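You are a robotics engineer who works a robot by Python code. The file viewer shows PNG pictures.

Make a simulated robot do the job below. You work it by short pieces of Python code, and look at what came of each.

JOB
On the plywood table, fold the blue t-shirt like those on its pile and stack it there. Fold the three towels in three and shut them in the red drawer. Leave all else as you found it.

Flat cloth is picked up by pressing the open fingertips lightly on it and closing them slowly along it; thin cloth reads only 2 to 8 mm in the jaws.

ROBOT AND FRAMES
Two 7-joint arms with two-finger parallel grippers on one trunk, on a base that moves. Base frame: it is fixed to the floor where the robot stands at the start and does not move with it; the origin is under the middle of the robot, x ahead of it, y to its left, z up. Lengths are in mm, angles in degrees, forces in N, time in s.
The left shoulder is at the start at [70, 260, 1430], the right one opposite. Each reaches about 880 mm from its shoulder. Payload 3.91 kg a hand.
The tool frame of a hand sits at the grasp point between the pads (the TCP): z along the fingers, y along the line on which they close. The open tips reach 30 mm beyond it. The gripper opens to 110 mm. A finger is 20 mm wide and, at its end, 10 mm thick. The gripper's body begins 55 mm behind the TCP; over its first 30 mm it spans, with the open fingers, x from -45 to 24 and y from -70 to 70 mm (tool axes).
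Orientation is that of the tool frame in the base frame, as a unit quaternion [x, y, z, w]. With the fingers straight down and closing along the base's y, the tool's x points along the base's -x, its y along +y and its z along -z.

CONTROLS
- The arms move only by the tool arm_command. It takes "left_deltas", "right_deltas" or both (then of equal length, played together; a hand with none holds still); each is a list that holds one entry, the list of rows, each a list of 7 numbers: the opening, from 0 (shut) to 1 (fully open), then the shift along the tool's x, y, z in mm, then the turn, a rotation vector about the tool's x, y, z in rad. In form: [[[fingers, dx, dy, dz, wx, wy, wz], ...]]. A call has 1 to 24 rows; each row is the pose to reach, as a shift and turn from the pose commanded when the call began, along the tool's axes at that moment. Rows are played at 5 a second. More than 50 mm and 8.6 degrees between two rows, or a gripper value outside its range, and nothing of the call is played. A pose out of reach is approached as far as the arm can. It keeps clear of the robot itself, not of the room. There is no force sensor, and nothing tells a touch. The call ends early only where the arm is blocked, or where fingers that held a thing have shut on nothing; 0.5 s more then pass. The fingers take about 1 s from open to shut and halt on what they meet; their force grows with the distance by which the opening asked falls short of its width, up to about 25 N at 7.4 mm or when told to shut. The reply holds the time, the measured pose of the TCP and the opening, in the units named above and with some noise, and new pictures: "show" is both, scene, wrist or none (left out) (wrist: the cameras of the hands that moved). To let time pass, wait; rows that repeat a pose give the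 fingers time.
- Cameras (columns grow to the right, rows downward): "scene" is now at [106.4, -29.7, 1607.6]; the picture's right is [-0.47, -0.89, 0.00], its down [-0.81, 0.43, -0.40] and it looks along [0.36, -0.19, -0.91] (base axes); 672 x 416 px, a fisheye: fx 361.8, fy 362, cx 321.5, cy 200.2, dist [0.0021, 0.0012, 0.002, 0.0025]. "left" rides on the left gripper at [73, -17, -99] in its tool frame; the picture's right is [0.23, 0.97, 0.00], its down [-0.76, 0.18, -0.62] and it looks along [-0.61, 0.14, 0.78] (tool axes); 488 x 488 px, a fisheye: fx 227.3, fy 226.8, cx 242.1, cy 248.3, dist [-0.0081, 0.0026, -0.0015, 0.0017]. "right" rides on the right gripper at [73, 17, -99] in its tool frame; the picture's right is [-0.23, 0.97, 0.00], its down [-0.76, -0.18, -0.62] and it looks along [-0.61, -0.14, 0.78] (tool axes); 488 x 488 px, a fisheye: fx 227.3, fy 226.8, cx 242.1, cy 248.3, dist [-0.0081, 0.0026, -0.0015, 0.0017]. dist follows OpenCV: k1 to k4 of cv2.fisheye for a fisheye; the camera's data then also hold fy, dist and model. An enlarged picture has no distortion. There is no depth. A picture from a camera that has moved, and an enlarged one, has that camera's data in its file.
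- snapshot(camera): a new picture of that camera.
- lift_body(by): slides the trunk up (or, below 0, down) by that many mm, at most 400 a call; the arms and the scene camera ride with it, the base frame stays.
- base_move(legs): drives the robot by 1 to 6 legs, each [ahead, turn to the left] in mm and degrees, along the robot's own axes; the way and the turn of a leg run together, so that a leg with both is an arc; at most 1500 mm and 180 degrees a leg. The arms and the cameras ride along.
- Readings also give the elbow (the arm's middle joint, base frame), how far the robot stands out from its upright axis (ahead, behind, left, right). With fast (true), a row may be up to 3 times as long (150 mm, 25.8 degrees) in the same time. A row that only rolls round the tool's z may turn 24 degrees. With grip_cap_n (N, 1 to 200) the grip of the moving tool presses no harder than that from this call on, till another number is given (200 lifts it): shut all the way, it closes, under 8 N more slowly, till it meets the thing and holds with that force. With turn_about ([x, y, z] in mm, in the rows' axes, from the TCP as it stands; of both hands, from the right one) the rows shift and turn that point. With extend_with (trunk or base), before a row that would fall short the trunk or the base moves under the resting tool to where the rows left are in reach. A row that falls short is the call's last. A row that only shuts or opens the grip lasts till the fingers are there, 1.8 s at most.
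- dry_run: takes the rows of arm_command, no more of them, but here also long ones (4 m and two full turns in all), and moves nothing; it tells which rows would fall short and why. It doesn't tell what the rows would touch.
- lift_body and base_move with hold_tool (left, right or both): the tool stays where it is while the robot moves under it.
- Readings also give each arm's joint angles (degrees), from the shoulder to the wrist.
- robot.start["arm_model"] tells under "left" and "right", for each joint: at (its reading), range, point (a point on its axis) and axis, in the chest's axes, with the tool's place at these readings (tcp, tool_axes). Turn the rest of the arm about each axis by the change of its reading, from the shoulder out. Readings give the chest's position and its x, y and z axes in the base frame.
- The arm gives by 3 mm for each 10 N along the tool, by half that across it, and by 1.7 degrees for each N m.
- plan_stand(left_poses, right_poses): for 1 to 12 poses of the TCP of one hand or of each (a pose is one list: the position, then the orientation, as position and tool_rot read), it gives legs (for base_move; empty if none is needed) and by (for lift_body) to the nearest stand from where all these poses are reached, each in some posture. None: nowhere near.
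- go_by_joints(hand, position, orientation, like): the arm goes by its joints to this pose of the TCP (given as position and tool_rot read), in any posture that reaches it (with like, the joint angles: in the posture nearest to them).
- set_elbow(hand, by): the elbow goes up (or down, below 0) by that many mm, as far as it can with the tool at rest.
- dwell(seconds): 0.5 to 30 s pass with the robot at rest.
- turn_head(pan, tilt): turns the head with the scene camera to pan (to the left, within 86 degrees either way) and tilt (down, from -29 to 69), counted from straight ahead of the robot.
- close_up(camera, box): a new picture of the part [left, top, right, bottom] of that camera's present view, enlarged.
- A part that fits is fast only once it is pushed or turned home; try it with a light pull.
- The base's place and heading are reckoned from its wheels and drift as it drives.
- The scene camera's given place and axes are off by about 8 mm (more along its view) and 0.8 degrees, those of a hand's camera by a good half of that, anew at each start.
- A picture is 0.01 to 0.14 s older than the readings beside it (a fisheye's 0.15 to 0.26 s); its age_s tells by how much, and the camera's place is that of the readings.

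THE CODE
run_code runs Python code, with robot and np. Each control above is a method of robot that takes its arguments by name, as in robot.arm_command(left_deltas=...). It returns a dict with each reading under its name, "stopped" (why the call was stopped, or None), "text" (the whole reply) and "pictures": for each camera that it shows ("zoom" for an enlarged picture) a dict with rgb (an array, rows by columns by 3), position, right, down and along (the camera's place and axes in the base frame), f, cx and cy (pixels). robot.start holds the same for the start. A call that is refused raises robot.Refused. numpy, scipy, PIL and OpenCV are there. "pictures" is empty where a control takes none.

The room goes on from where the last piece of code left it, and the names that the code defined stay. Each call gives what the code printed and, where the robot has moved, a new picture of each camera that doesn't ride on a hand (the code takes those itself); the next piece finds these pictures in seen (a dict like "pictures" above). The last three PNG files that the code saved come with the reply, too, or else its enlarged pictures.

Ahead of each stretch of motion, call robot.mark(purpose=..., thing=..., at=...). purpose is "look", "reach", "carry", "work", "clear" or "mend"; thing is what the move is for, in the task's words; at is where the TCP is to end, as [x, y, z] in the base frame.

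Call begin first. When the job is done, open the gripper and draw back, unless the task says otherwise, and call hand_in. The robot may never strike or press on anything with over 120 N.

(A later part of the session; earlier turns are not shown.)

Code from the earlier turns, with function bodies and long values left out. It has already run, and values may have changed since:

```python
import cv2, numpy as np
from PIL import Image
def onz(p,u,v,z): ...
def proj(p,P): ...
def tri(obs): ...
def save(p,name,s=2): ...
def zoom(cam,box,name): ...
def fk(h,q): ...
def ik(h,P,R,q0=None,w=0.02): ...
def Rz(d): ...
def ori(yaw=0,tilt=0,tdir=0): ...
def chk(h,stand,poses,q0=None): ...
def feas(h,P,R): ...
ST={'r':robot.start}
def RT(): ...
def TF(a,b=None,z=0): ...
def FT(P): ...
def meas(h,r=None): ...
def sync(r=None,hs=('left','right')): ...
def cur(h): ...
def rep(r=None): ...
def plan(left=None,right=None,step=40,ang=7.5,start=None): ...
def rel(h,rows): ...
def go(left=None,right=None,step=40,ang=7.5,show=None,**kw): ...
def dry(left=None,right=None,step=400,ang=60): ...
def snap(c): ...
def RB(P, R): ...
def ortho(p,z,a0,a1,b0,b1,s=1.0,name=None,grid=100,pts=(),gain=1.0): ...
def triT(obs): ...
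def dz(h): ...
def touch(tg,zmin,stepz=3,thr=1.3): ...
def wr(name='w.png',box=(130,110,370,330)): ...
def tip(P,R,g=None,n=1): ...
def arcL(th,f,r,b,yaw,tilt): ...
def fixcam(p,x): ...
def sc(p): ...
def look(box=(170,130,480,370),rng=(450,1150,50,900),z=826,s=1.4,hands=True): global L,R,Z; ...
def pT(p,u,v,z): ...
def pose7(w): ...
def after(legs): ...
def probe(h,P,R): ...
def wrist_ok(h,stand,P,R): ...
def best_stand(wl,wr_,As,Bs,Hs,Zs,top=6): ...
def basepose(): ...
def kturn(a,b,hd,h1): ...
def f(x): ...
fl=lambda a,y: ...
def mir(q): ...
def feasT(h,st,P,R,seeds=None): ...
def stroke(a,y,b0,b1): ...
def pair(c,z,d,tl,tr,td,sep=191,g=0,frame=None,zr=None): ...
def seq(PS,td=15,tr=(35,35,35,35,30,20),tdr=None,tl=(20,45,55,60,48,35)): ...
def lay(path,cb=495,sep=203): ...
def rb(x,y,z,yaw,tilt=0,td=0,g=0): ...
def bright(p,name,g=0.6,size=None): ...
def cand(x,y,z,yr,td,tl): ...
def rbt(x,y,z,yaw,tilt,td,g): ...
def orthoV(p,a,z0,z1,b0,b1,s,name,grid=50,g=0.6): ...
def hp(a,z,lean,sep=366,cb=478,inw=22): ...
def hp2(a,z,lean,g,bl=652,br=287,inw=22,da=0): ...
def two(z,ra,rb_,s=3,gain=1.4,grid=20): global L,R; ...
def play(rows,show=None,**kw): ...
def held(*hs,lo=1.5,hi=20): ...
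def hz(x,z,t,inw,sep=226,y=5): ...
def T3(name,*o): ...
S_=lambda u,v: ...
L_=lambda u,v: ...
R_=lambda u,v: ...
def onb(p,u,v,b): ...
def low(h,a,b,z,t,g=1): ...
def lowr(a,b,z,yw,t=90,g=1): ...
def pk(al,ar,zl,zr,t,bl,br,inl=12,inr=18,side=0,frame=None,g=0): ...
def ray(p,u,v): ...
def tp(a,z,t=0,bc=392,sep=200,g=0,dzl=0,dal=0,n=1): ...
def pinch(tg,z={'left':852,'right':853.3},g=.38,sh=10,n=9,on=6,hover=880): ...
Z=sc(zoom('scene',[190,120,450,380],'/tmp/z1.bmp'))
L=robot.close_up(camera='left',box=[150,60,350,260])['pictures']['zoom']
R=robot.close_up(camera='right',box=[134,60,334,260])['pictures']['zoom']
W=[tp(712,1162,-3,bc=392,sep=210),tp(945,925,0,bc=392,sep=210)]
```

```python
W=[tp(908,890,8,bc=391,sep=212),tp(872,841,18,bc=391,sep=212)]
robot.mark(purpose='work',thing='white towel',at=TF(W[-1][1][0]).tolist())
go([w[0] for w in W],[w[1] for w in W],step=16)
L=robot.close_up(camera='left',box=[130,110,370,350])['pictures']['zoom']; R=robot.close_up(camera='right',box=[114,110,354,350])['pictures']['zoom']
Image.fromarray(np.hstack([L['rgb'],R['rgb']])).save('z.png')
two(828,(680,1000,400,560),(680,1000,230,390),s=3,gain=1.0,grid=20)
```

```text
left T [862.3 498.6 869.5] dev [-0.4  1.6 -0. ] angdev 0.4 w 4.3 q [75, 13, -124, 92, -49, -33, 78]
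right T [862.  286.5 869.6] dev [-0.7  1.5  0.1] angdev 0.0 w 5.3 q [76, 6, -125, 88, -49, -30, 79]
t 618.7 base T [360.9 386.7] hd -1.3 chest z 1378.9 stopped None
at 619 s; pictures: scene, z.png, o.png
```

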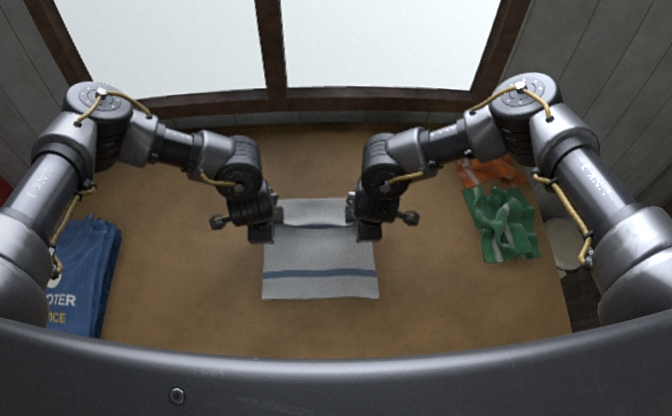

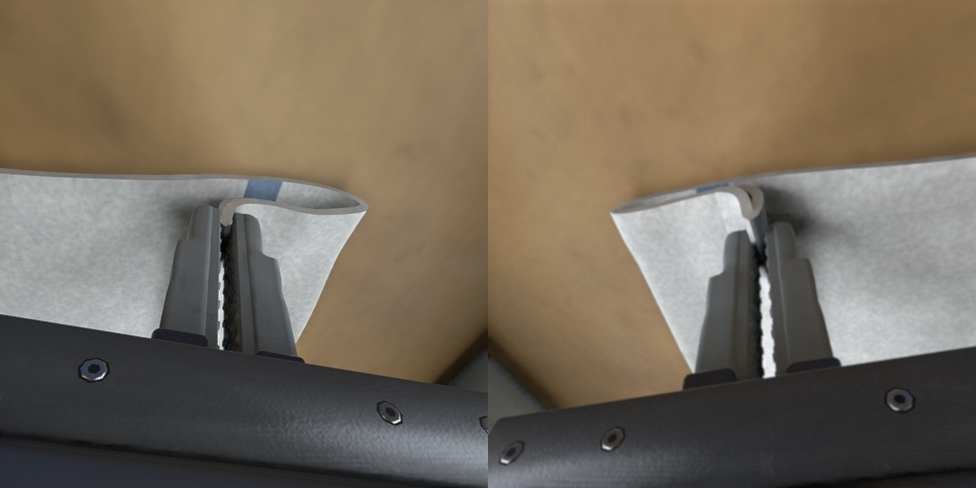

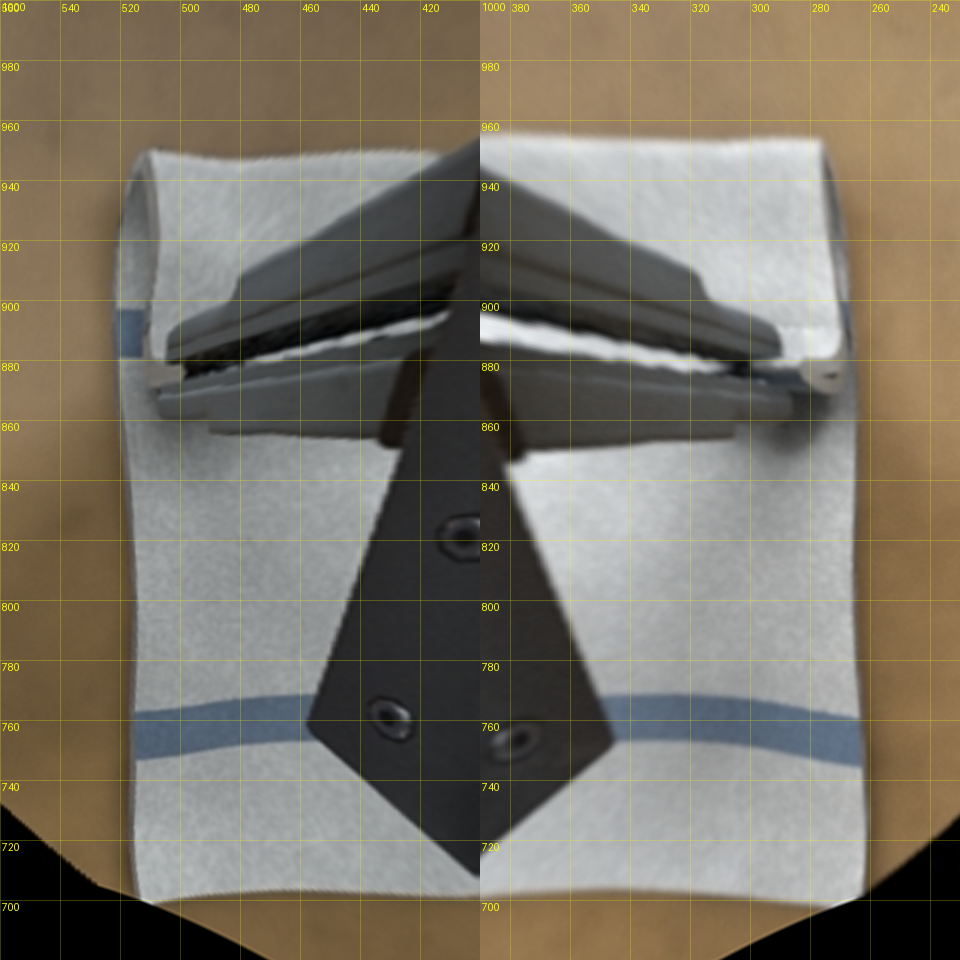

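```python
W=[tp(864,841,14,bc=391,sep=212,g=.3,n=4),tp(825,839,6,bc=391,sep=212,g=.3),tp(800,843,3,bc=391,sep=212,g=.34),tp(755,880,0,bc=390,sep=212,g=.38)]
robot.mark(purpose='work',thing='white towel',at=TF(W[-1][1][0]).tolist())
go([w[0] for w in W],[w[1] for w in W],step=14)
L=robot.close_up(camera='left',box=[150,110,390,350])['pictures']['zoom']; R=robot.close_up(camera='right',box=[94,110,334,350])['pictures']['zoom']
Image.fromarray(np.hstack([L['rgb'],R['rgb']])).save('w.png')
two(826,(680,1000,400,560),(680,1000,230,390),s=3,gain=1.0,grid=20)
Z=sc(zoom('scene',[240,160,400,320],'z.png'))
```

```text
left T [755.  498.  909.9] dev [-0.   2.  -0.1] angdev 0.2 w 41.3 q [77, 15, -118, 108, -63, -21, 92]
right T [755.1 285.1 910.1] dev [0.1 1.1 0.1] angdev 0.3 w 40.3 q [80, 8, -121, 104, -60, -18, 93]
t 622.3 base T [360.9 386.7] hd -1.3 chest z 1378.1 stopped None
at 622 s; pictures: scene, w.png, o.png, z.png
```

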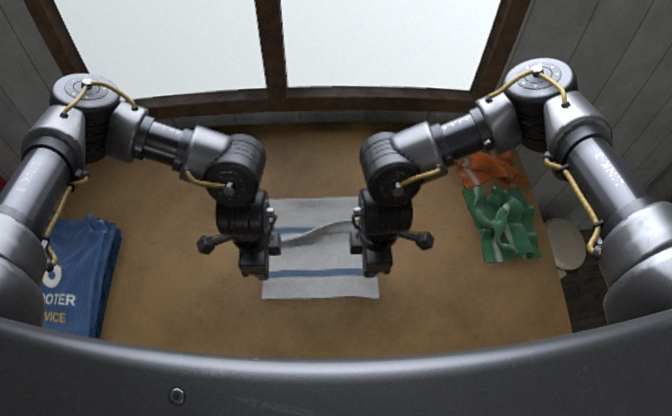

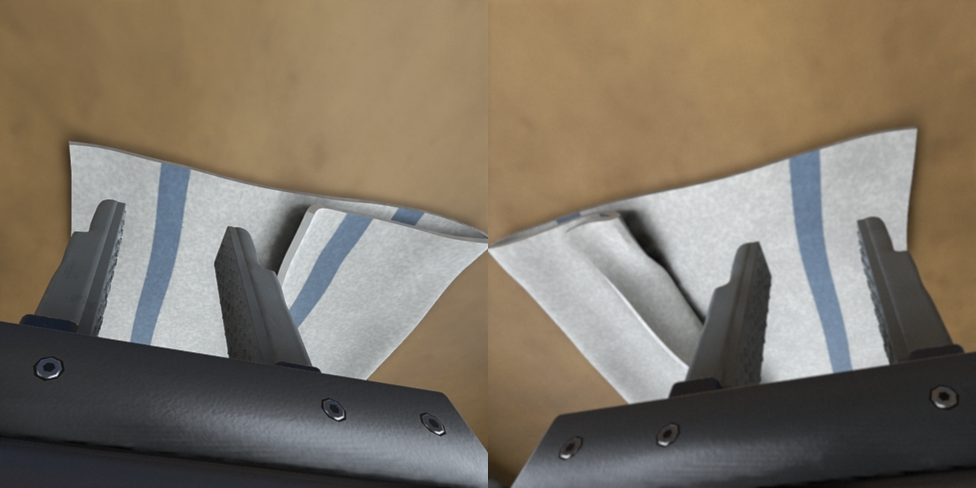

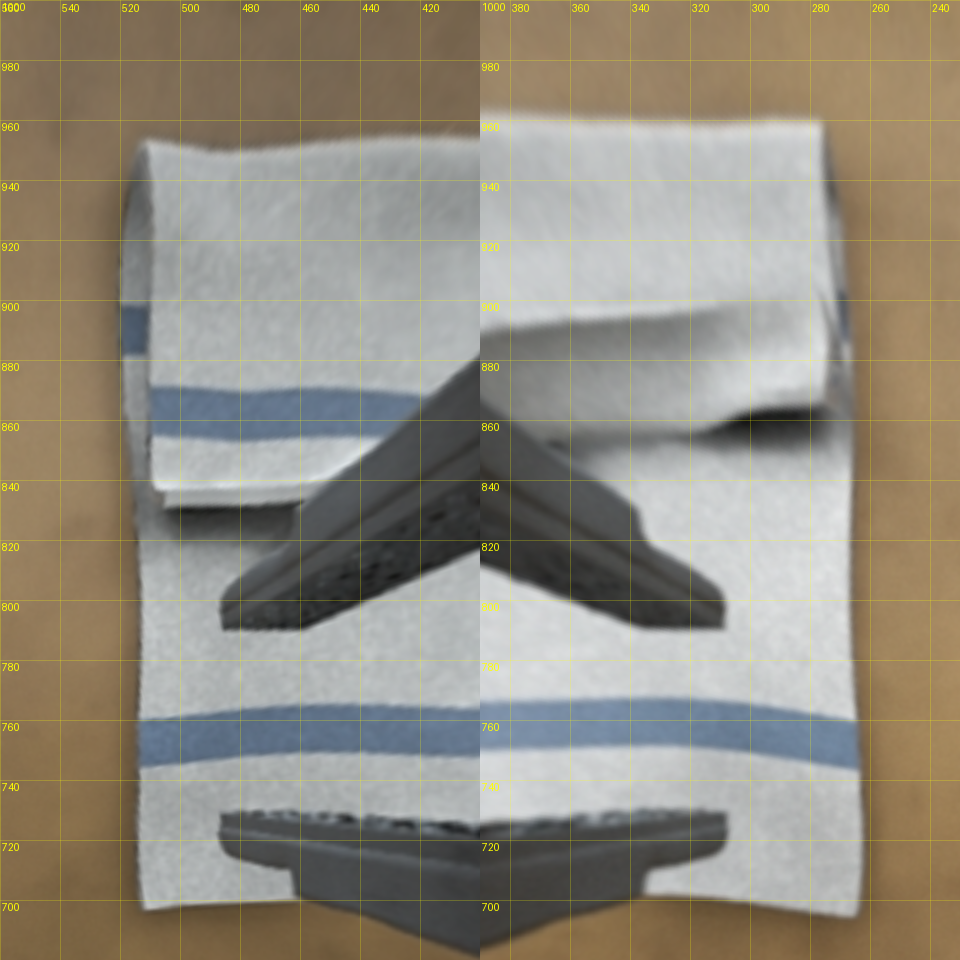

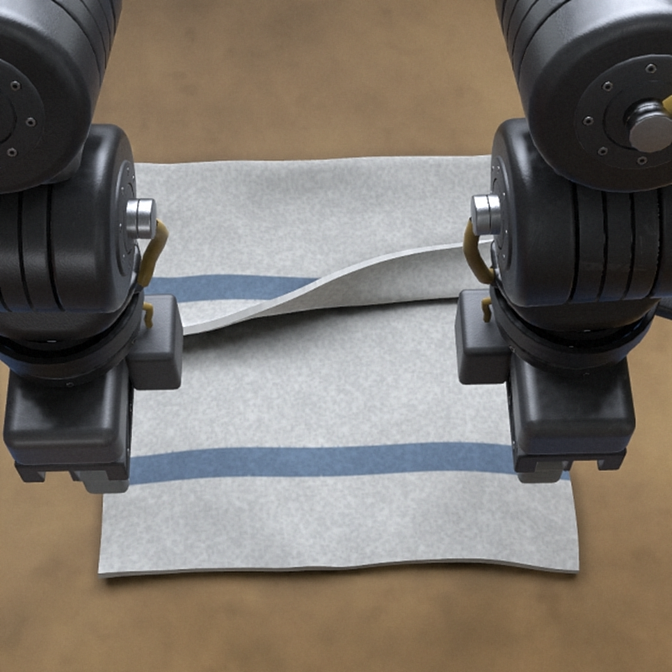

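```python
Rr=ori(90)
w=[tip((880,360,872),Rr,0),tip((905,372,858),Rr,0),tip((904,372,838),Rr,0,2),tip((872,345,837),Rr,0),tip((850,300,837),Rr,0),tip((820,286,839),Rr,0),tip((750,284,880),Rr,.38)]
robot.mark(purpose='mend',thing='white towel',at=TF(w[-2][0]).tolist())
go(right=w[:2],step=30); go(right=w[2:],step=14)
L=robot.close_up(camera='left',box=[150,110,390,350])['pictures']['zoom']; R=robot.close_up(camera='right',box=[94,110,334,350])['pictures']['zoom']
Image.fromarray(np.hstack([L['rgb'],R['rgb']])).save('w.png')
two(826,(680,1000,400,560),(680,1000,230,390),s=3,gain=1.0,grid=20)
Z=sc(zoom('scene',[240,160,400,320],'z.png'))
```

```text
left T [754.9 498.3 909.7] dev [-0.1  2.3 -0.3] angdev 0.2 w 41.3 q [77, 15, -118, 108, -63, -21, 92]
right T [904.8 373.9 887.9] dev [-0.2  1.9 -0.1] angdev 0.2 w 0.0 q [76, -12, -124, 51, -58, 8, 68]
t 624.2 base T [360.9 386.7] hd -1.3 chest z 1379.0 stopped None
left T [754.9 498.  909.6] dev [-0.1  2.  -0.4] angdev 0.2 w 41.3 q [77, 15, -118, 108, -63, -21, 92]
right T [750.  285.2 910.2] dev [0.  1.2 0.2] angdev 0.3 w 41.3 q [79, 8, -121, 105, -61, -19, 93]
t 628.3 base T [360.9 386.7] hd -1.3 chest z 1379.0 stopped None
at 628 s; pictures: scene, w.png, o.png, z.png
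```

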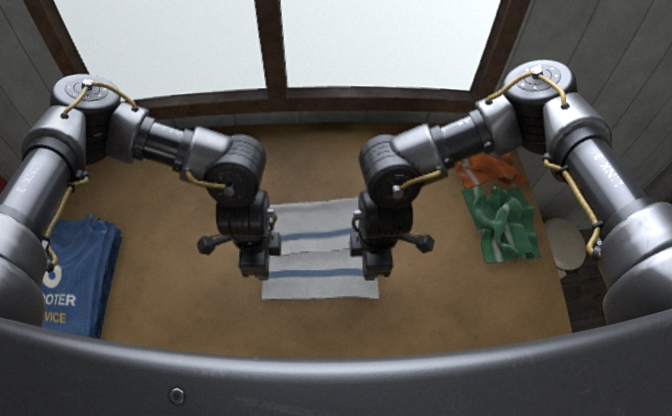

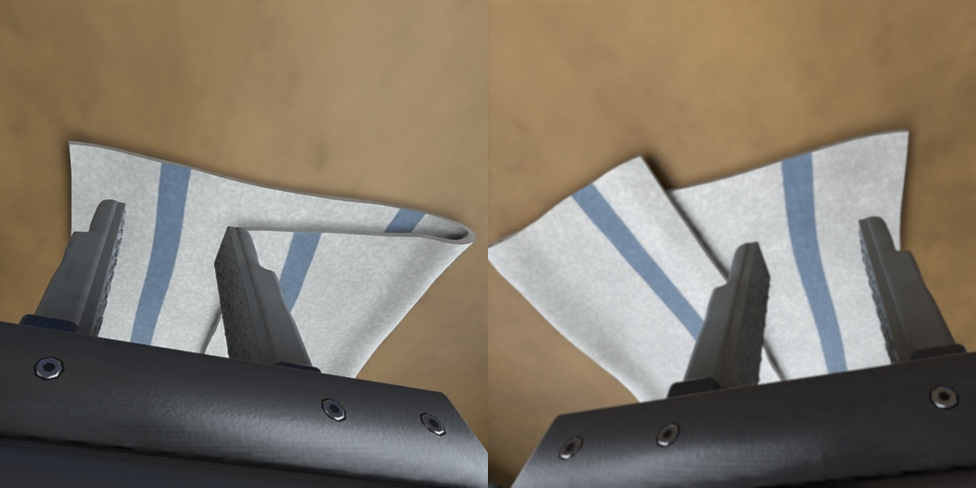

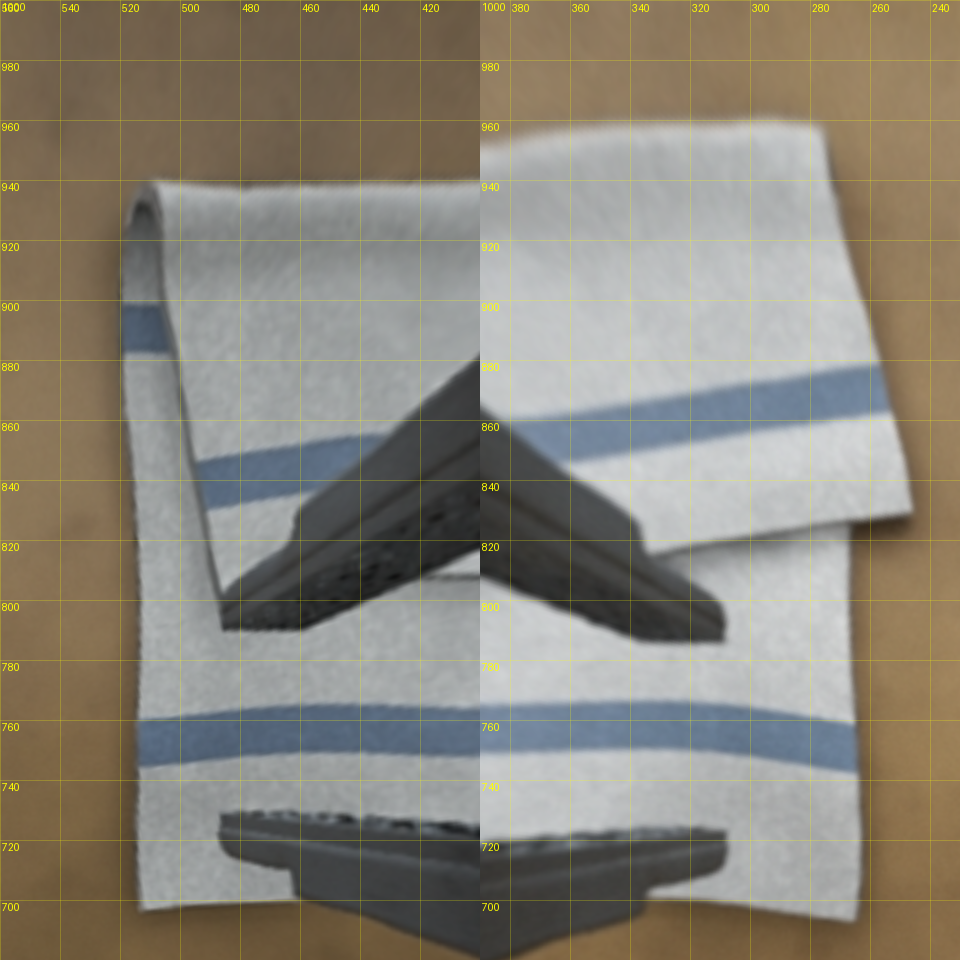

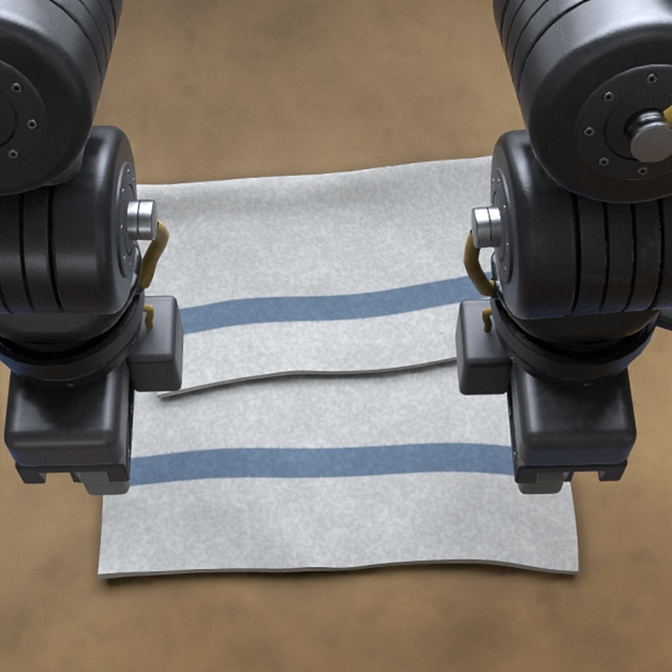

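```python
Rl=ori(-90); Rr=ori(90)
cR=np.array([695+6+21,285.])
wl=[tip((835,450,862),Rl,0),tip((850,440,834),Rl,0),tip((850,440,827),Rl,0,2)]
wr_=[tip((*cR,855),Rr,.38),tip((*cR,831),Rr,.38),tip((*cR,823.3),Rr,.38,2)]
robot.mark(purpose='mend',thing='white towel',at=TF(872,464,857).tolist())
go(wl,wr_,step=25); print(dz('left'),dz('right'))
go([tip((871,463,827),Rl,0,5),tip((871,463,850),Rl,0),tip((770,490,885),Rl,.38)],step=25)
two(826,(680,1000,400,560),(680,1000,230,390),s=3,gain=1.0,grid=20)
Z=sc(zoom('scene',[240,160,400,320],'z.png'))
```

```text
left T [849.9 441.4 857.7] dev [-0.1  1.4  0.7] angdev 0.2 w 0.0 q [73, 4, -119, 74, -57, -8, 74]
right T [721.8 286.9 854.6] dev [-0.2  1.9  1.3] angdev 0.2 w 41.3 q [72, 6, -125, 101, -56, -24, 91]
t 630.2 base T [361.  386.7] hd -1.3 chest z 1377.9 stopped None
0.7000000000001592 1.300000000000182
left T [769.8 491.5 914.9] dev [-0.2  1.5 -0.1] angdev 0.4 w 41.8 q [79, 14, -118, 106, -62, -19, 91]
right T [721.9 286.9 854.6] dev [-0.1  1.9  1.3] angdev 0.3 w 41.3 q [72, 6, -125, 101, -56, -24, 91]
t 632.8 base T [361.  386.7] hd -1.3 chest z 1378.4 stopped None
at 633 s; pictures: scene, o.png, z.png
```

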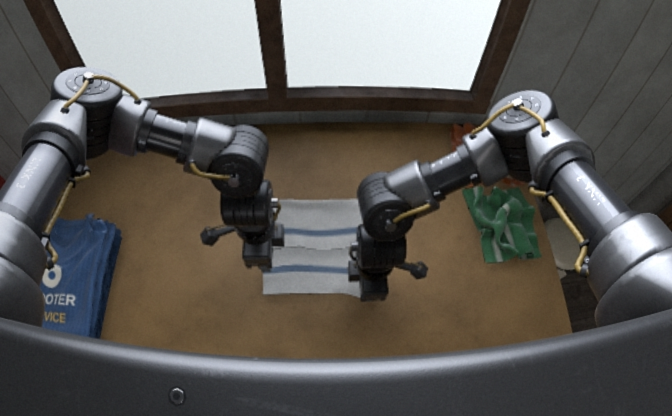

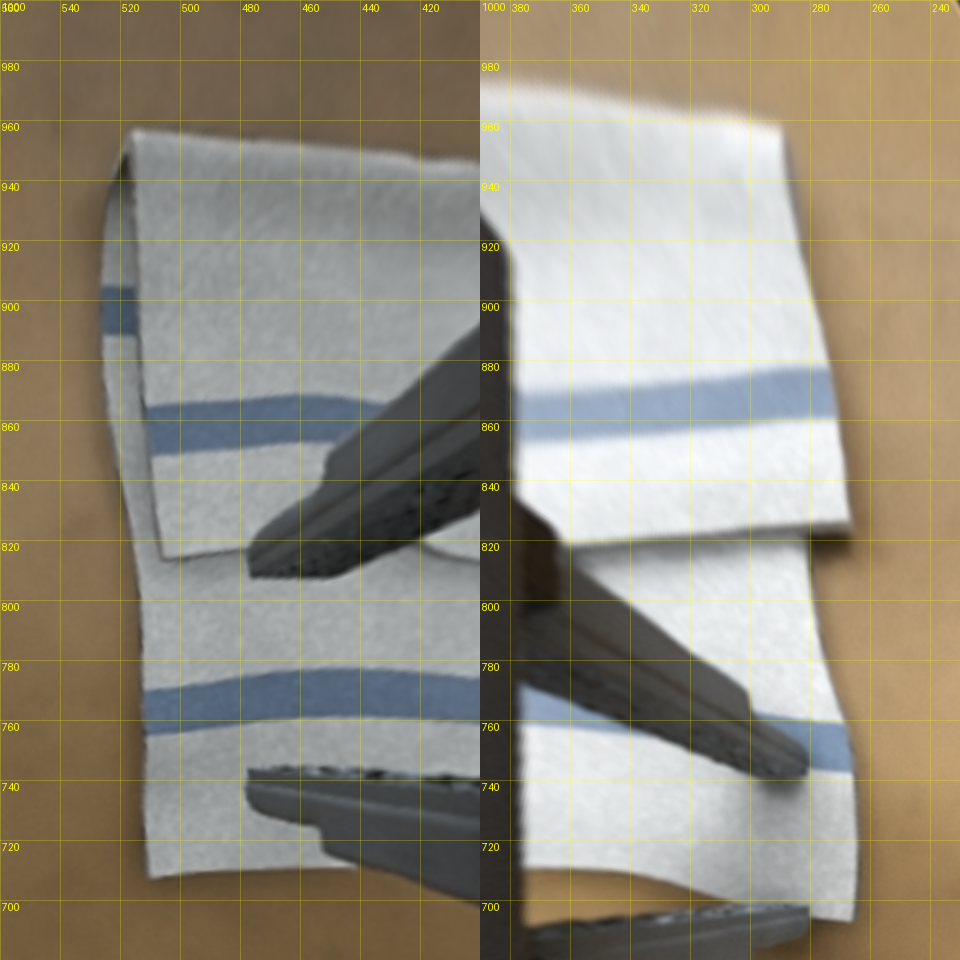

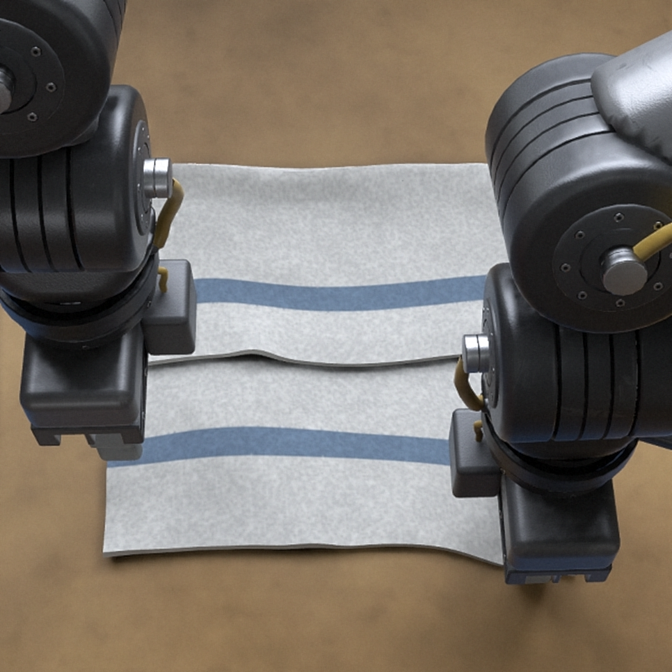

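```python
cL=np.array([708.5+6+21,492.])
robot.mark(purpose='reach',thing='white towel',at=TF(*cL,852).tolist())
go([tip((*cL,850),Rl,.38),tip((*cL,829),Rl,.38),tip((*cL,822),Rl,.38,2)],step=30); print(dz('left'))
go([tip((cL[0]+10,cL[1],822),Rl,0,9),(None,None,0,1)],[tip((cR[0]+10,cR[1],823.2),Rr,0,9),(None,None,0,1)])
wr()
```

```text
left T [735.3 493.6 853.5] dev [-0.2  1.6  1.5] angdev 0.4 w 41.8 q [70, 13, -121, 102, -58, -26, 88]
right T [721.8 287.  854.8] dev [-0.2  2.   1.5] angdev 0.3 w 41.3 q [72, 6, -125, 101, -56, -24, 91]
t 634.1 base T [361.  386.7] hd -1.3 chest z 1378.5 stopped None
1.5000000000001137
left T [743.  493.1 853.5] dev [-2.5  1.1  1.5] angdev 0.3 w 6.5 q [71, 13, -122, 100, -57, -24, 86]
right T [730.5 287.6 856.4] dev [-1.5  2.6  3.2] angdev 0.2 w 5.5 q [72, 7, -124, 99, -56, -22, 89]
t 636.3 base T [360.9 386.7] hd -1.3 chest z 1378.9 stopped None
at 636 s; pictures: scene, w.png
```

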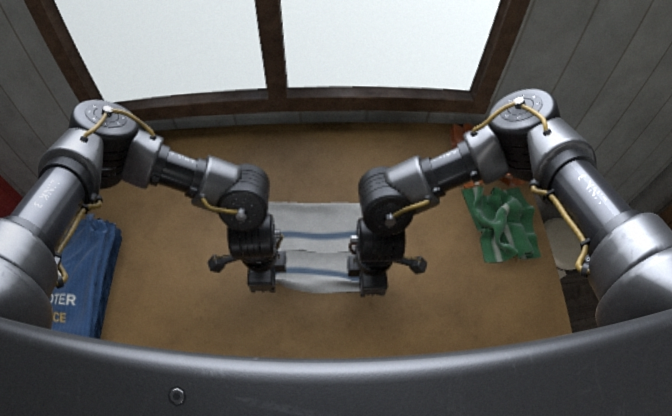

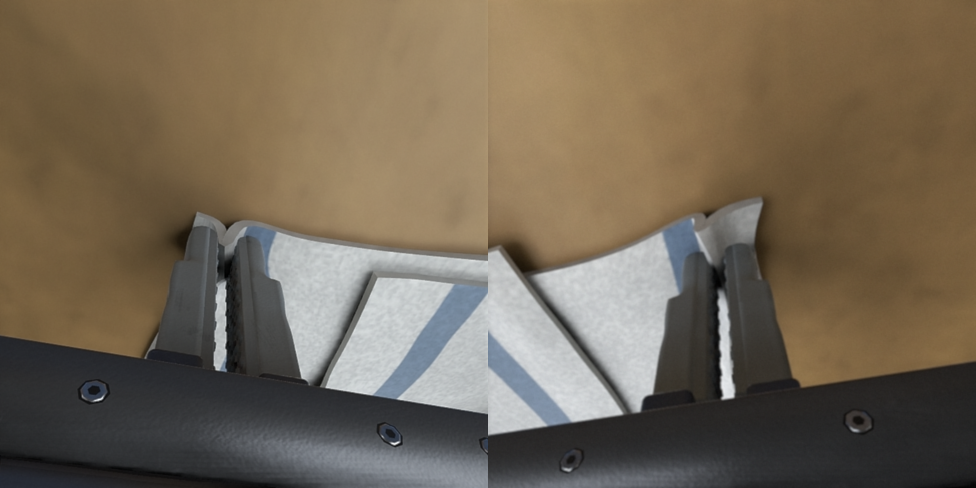

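```python
def t2(al,ar,z,t,bl,br,g=0,n=1): return tip((al,bl,z),ori(-90,t,0),g,n), tip((ar,br,z),ori(90,t,0),g,n)
W=[t2(756,745,842,0,493,286),t2(818,818,895,-14,497,290),t2(882,892,857,-30,500,293)]
dry([w[0] for w in W],[w[1] for w in W],step=60)
robot.mark(purpose='work',thing='white towel',at=TF(W[-1][1][0]).tolist())
go([w[0] for w in W],[w[1] for w in W],step=16)
L=robot.close_up(camera='left',box=[110,110,350,350])['pictures']['zoom']; R=robot.close_up(camera='right',box=[134,110,374,350])['pictures']['zoom']
Image.fromarray(np.hstack([L['rgb'],R['rgb']])).save('w.png')
two(830,(760,1000,400,560),(760,1000,230,390),s=3,gain=1.0,grid=20)
Z=sc(zoom('scene',[240,150,400,310],'z.png'))
```

```text
left hand would fall short: row 5 (row 5: joint 3 at its end (1 is at the shoulder); short by 10.0 mm and 2.0 degrees; another posture of the arm reaches the last pose; with extend_with the robot looks for a place from which the rows are in reach)
right hand would fall short: row 5 (row 5: joint 3 at its end (1 is at the shoulder); short by 27.0 mm and 5.0 degrees; another posture of the arm reaches the last pose; with extend_with the robot looks for a place from which the rows are in reach)
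!!! DRY left hand would fall short: row 14 (row 14: joint 3 at its end (1 is at the shoulder); short by 10.0 mm and 2.0 degrees; another posture of the arm reaches the last pose; with extend_with the robot looks for a place from which the rows are in reach)
right hand would fall short: row 13, 14 (row 13: joint 3 at its end (1 is at the shoulder); short by 12.0 mm and 2.0 degrees; another posture of the arm reaches the last pose; with extend_with the robot looks for a place from which the rows are in reach)
left T [743.  493.1 853.5] dev [-2.5  1.1  1.5] angdev 0.3 w 6.5 q [71, 13, -122, 100, -57, -24, 86]
right T [730.5 287.6 856.4] dev [-1.5  2.6  3.2] angdev 0.2 w 5.5 q [72, 7, -124, 99, -56, -22, 89]
t 636.3 base T [360.9 386.7] hd -1.3 chest z 1378.9 stopped None
at 636 s; pictures: scene, w.png, o.png, z.png
```

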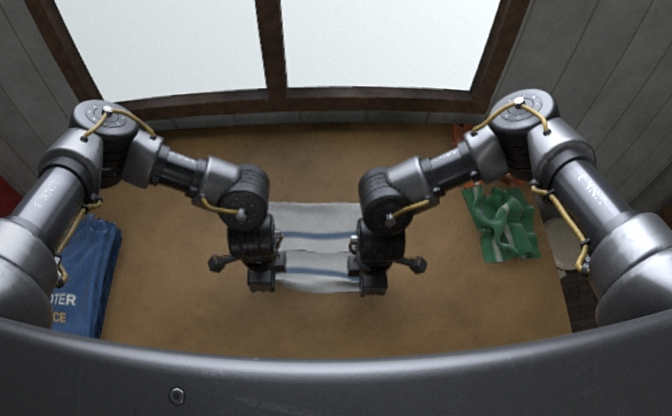

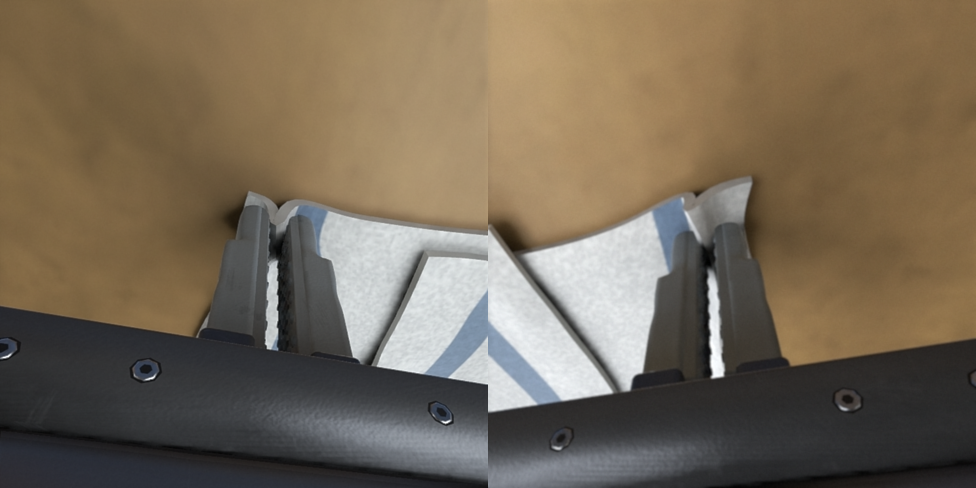

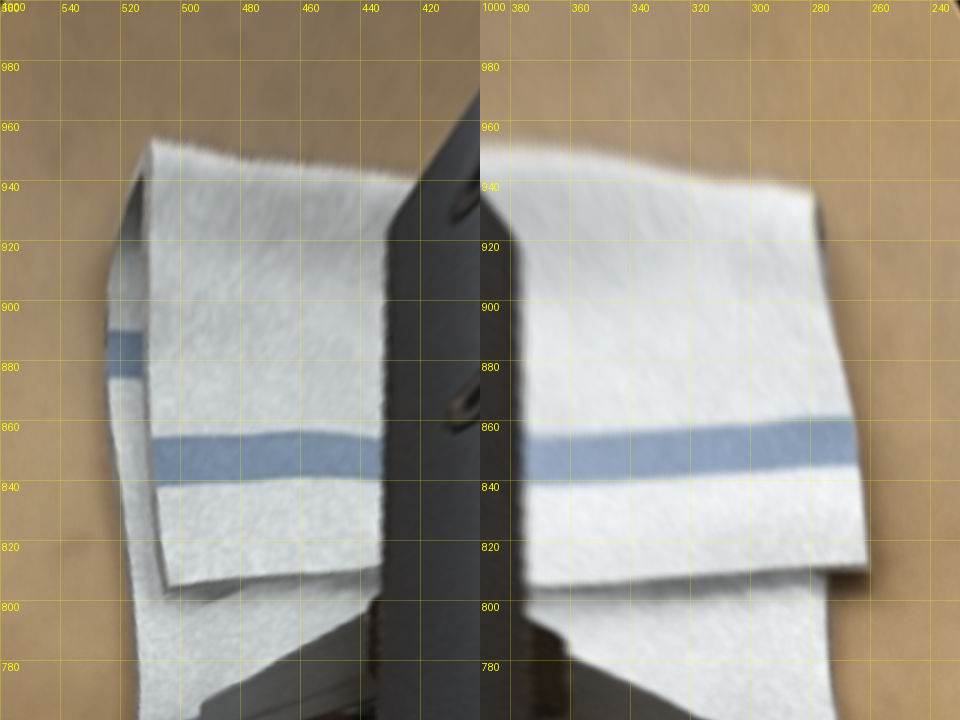

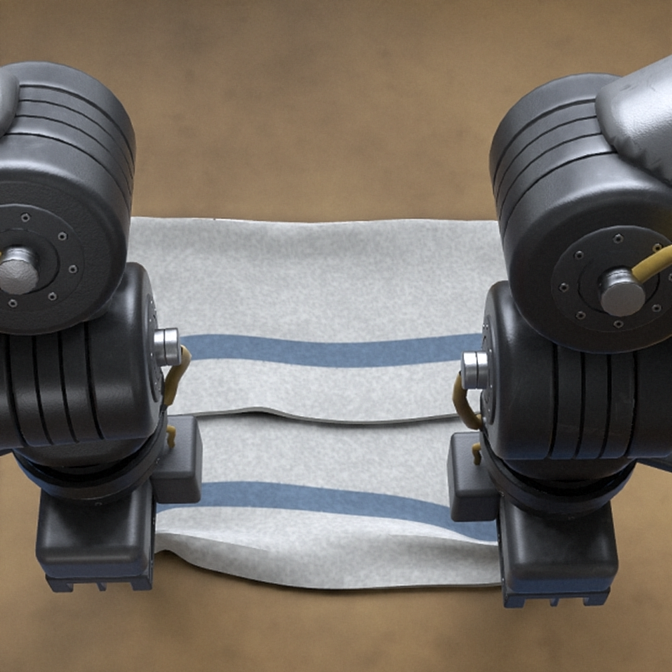

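```python
W=[t2(752,742,842,0,493,286),t2(808,808,893,-11,497,289),t2(870,878,857,-23,500,292)]
robot.mark(purpose='work',thing='white towel',at=TF(W[-1][1][0]).tolist())
go([w[0] for w in W],[w[1] for w in W],step=16)
L=robot.close_up(camera='left',box=[110,110,350,350])['pictures']['zoom']; R=robot.close_up(camera='right',box=[134,110,374,350])['pictures']['zoom']
Image.fromarray(np.hstack([L['rgb'],R['rgb']])).save('w.png')
two(830,(760,1000,400,560),(760,1000,230,390),s=3,gain=1.0,grid=20)
Z=sc(zoom('scene',[240,150,400,310],'z.png'))
```

```text
left T [881.1 501.3 884. ] dev [-0.6  1.3 -0.6] angdev 0.2 w 6.0 q [75, -2, -129, 45, -66, 33, 52]
right T [888.2 294.4 884.9] dev [-1.5  2.4  0.3] angdev 0.2 w 5.3 q [74, -15, -146, 30, -59, 51, 55]
t 639.8 base T [360.9 386.7] hd -1.3 chest z 1378.1 stopped None
at 640 s; pictures: scene, w.png, o.png, z.png
```

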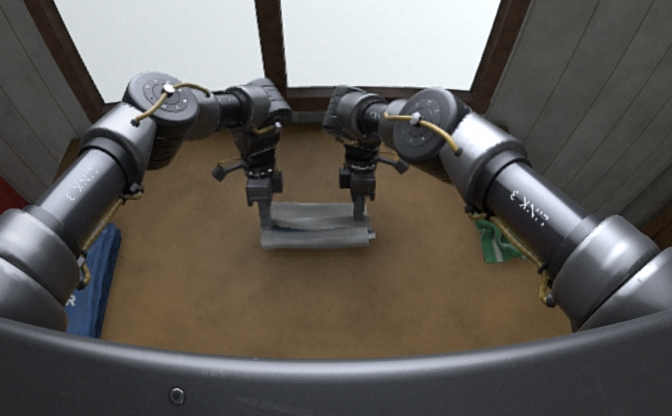

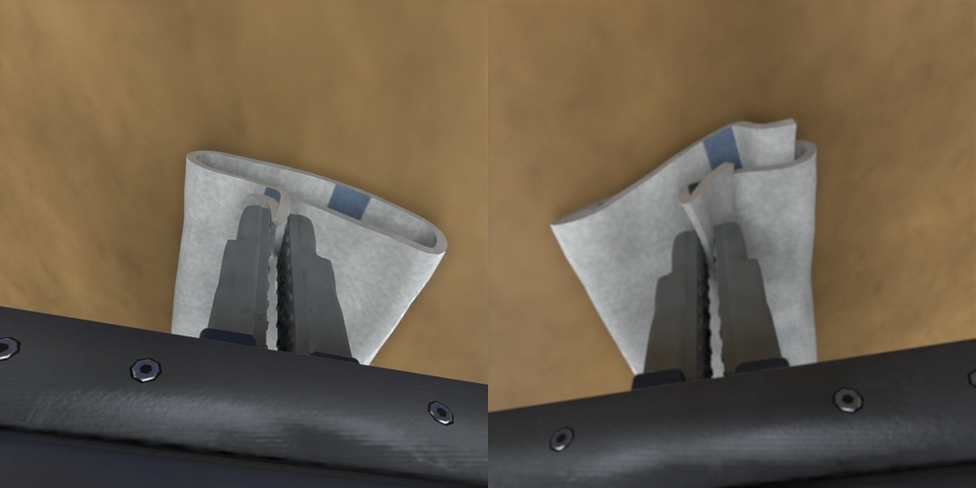

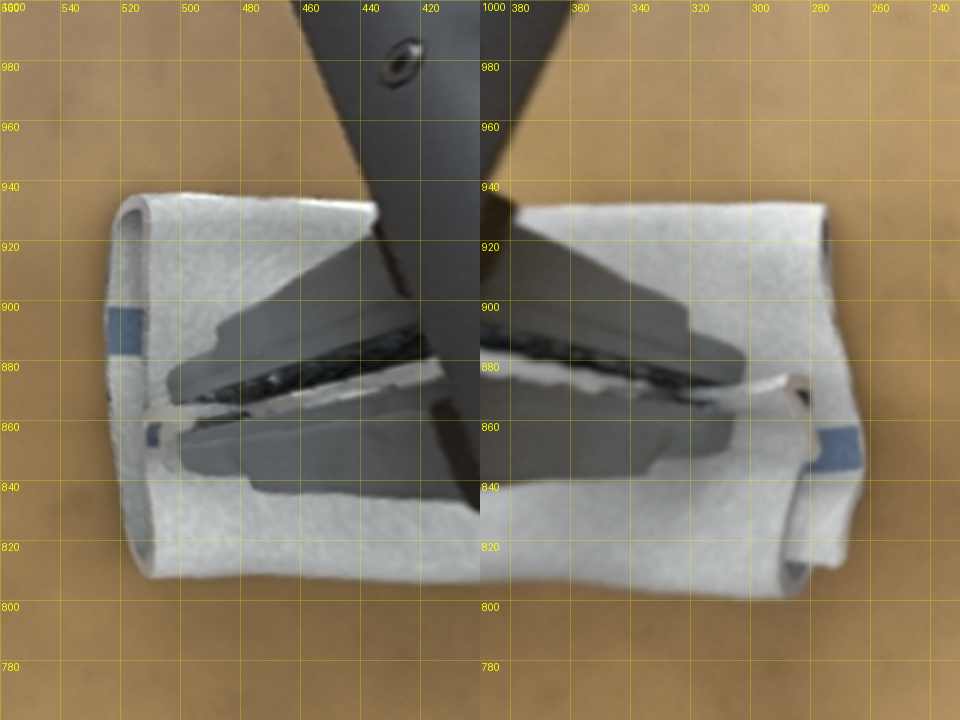

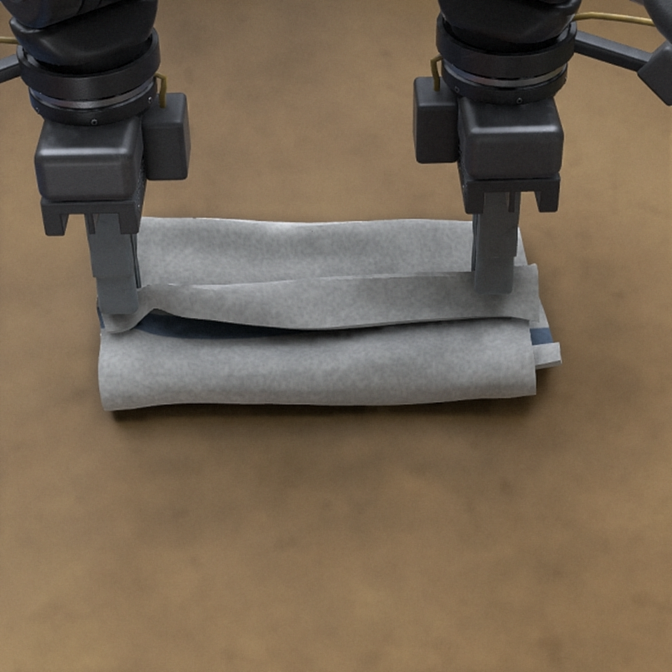

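```python
W=[t2(883,889,855,-19,500,289,n=2),t2(888,894,857,-16,500,289,g=.25,n=3),t2(915,921,858,-8,500,289,g=.35),t2(930,935,880,0,500,289,g=.38)]
robot.mark(purpose='work',thing='white towel',at=TF(W[-1][1][0]).tolist())
go([w[0] for w in W],[w[1] for w in W],step=12)
L=robot.close_up(camera='left',box=[70,90,310,330])['pictures']['zoom']; R=robot.close_up(camera='right',box=[174,90,414,330])['pictures']['zoom']
Image.fromarray(np.hstack([L['rgb'],R['rgb']])).save('w.png')
two(832,(760,1000,400,560),(760,1000,230,390),s=3,gain=1.0,grid=20)
Z=sc(zoom('scene',[240,150,400,310],'z.png'))
```

```text
left T [929.9 502.  909.9] dev [-0.1  2.  -0.1] angdev 0.3 w 42.0 q [80, 9, -120, 68, -58, 3, 64]
right T [935.2 290.8 910.1] dev [0.2 1.8 0.1] angdev 0.1 w 42.2 q [81, -1, -124, 59, -56, 8, 64]
t 642.4 base T [360.9 386.7] hd -1.3 chest z 1378.1 stopped None
at 642 s; pictures: scene, w.png, o.png, z.png
```

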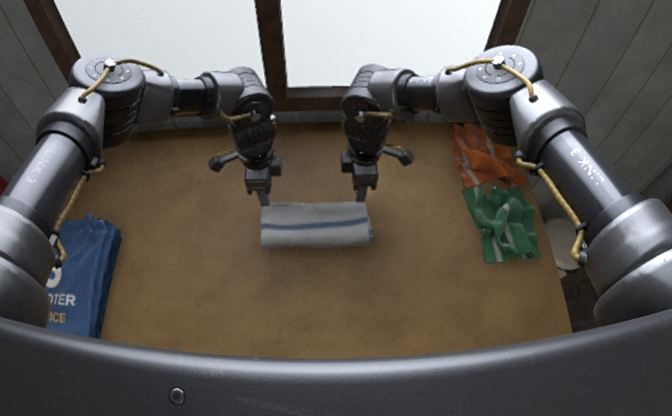

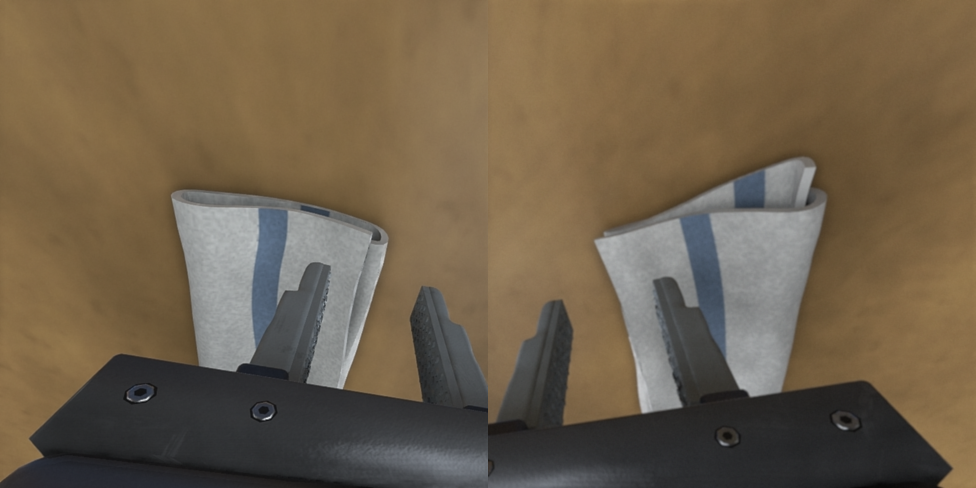

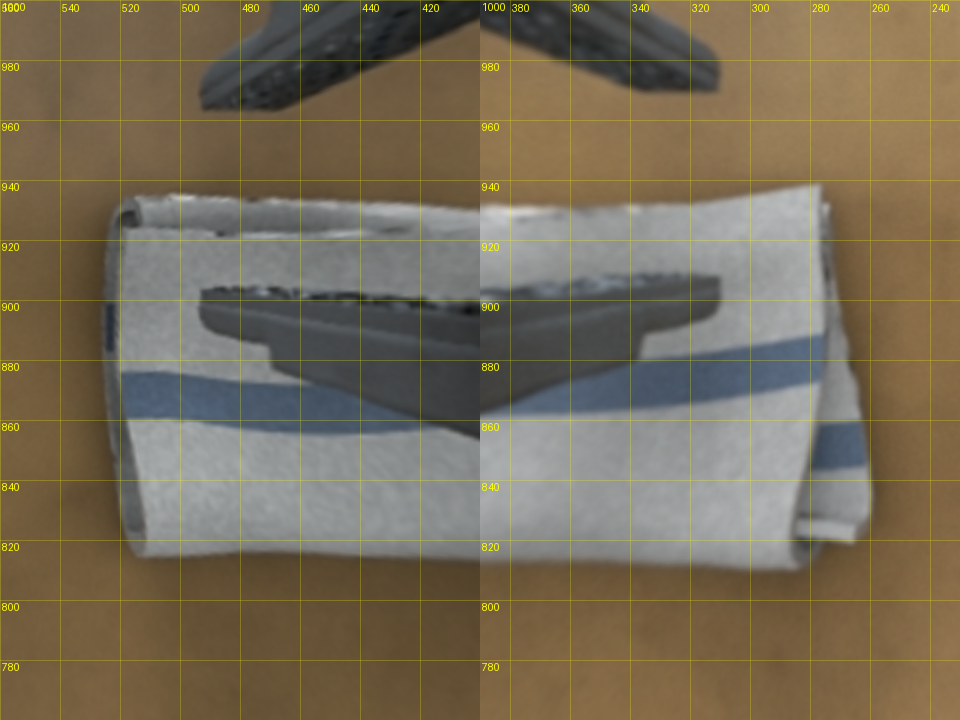

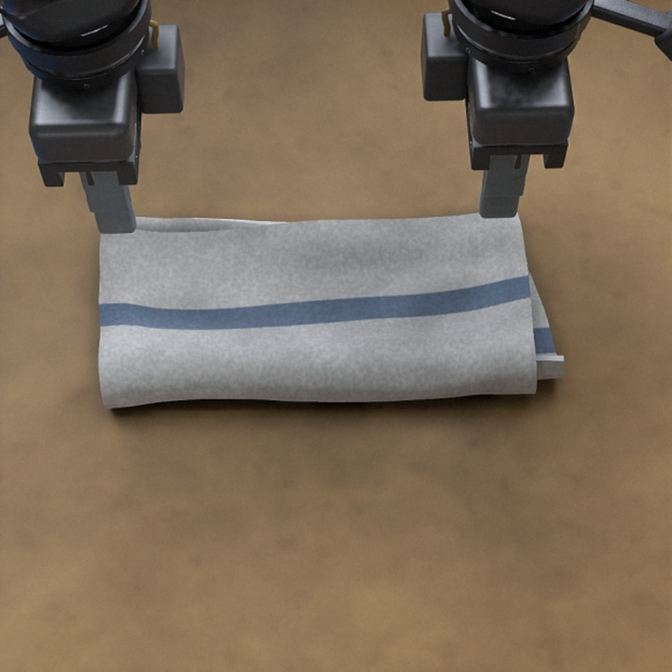

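```python
print([j['range'] for j in robot.start['arm_model']['left']['joints']] if 'joints' in robot.start['arm_model']['left'] else robot.start['arm_model']['left'])
def inner(h,a,b,z,w,th,g=None,n=1,yaw=0):
    """pose from the inner fingertip: (a,b) its inner face, w jaw width, th lean (tips inward); yaw turns the packet axis from b"""
    s=1 if h=='left' else -1
    Rr=ori(-180*s+yaw,th,-90*s+yaw); uo=Rr[:,1]*np.sign(Rr[:,1]@(Rz(yaw)@[0,s,0]))
    return tip(np.array([a,b,z])+uo*(w/2)+[0,0,5*uo[2]],Rr,w/110 if g is None else g,n)
AC=876
hl=[((905,495,925),ori(-135,3,-90),.45),inner('left',AC,475,865,54,7)]
hr=[((905,297,925),ori(135,3,90),.5),inner('right',AC,322,865,60,7)]
dry(hl+[inner('left',AC,475,829,54,7),inner('left',AC,475,829,12,14)],hr+[inner('right',AC,322,830,60,7),inner('right',AC,322,830,12,14)],step=60,ang=15)
for x,z in [(420,700),(290,700),(420,900),(350,700)]:
    print(x,z,[[ (lambda q:None if q is None else q.round(0).astype(int).tolist())(feasT(h,(0,0,0,zc),(x,s*85,z),ori(-180*s,8,-90*s))) for h,s in (('left',1),('right',-1))] for zc in (1378,1250)])
```

```text
{'at': [22.47, -8.71, -24.54, 77.47, 9.17, -101.55, 16.92], 'range': [[-66.0, 170.0], [-23.0, 147.0], [-147.0, 147.0], [2.0, 144.0], [-84.0, 84.0], [-115.0, 115.0], [-172.0, 172.0]], 'point': [[69.8, 187.9, 0.1], [69.8, 260.3, 0.1], [112.7, 243.1, -103.6], [238.1, 190.2, -333.0], [448.1, 87.8, -317.4], [520.8, 65.7, -301.8], [520.8, 65.7, -356.8]], 'axis': [[0.0, -1.0, 0.0001], [0.9241, 0.0, 0.3823], [-0.3779, 0.1515, 0.9134], [-0.4364, -0.8992, -0.0314], [-0.1917, 0.0589, 0.9797], [-0.2908, -0.9568, 0.0006], [-0.0002, 0.0007, 1.0]], 'slides': [False, False, False, False, False, False, False], 'tcp': [520.8, 65.6, -491.8], 'tool_axes': [[-1.0, -0.0003, -0.0002], [-0.0003, 1.0, -0.0007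], [0.0002, -0.0007, -1.0]]}
every row is in reach
420 700 [[[9, -21, 3, 60, 32, -65, 151], [9, -21, 3, 60, 32, -65, 151]], [[13, -7, -36, 81, 82, -98, 135], [13, -7, -36, 81, 82, -98, 135]]]
290 700 [[[-13, -21, -5, 81, 35, -66, 148], [-13, -21, -5, 81, 35, -66, 148]], [[0, 8, -56, 106, 73, -99, 164], [0, 8, -56, 106, 73, -99, 164]]]
420 900 [[[16, 4, -47, 100, 60, -113, 169], [16, 4, -47, 100, 60, -113, 169]], [[78, 19, -92, 114, -81, -13, 3], [78, 19, -92, 114, -81, -13, 3]]]
350 700 [[[-3, -21, -2, 73, 34, -66, 149], [-3, -21, -2, 73, 34, -66, 149]], [[6, 2, -49, 96, 79, -101, 151], [6, 2, -49, 96, 79, -101, 151]]]
at 642 s; pictures: scene
```

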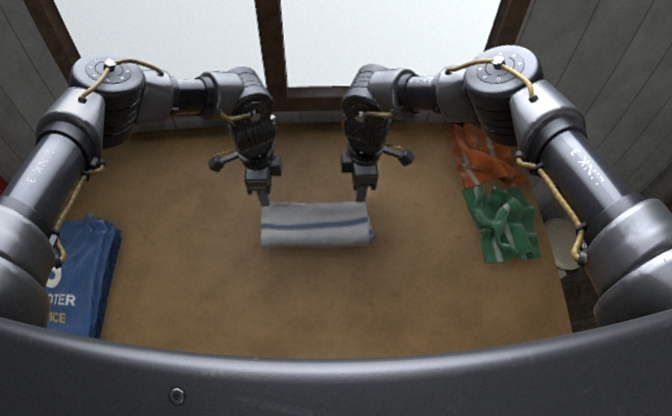

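```python
robot.mark(purpose='reach',thing='white towel',at=TF(AC,295,858).tolist())
go(hl+[inner('left',AC,475,838,54,7),inner('left',AC,475,829.5,54,7,n=2)],hr+[inner('right',AC,322,839,60,7),inner('right',AC,322,830.5,60,7,n=2)],step=30,ang=8.4)
wr(box=(110,90,390,370))
Z=sc(zoom('scene',[240,150,400,310],'z.png'))
```

```text
left T [875.9 507.2 856.3] dev [-0.1  1.7  0.9] angdev 0.4 w 53.0 q [76, 15, -124, 78, -44, -4, -24]
right T [876.3 290.4 857.6] dev [0.3 1.8 1.6] angdev 0.4 w 60.2 q [77, 5, -128, 73, -43, 1, -20]
t 645.7 base T [361.  386.7] hd -1.3 chest z 1378.3 stopped None
at 646 s; pictures: scene, w.png, z.png
```

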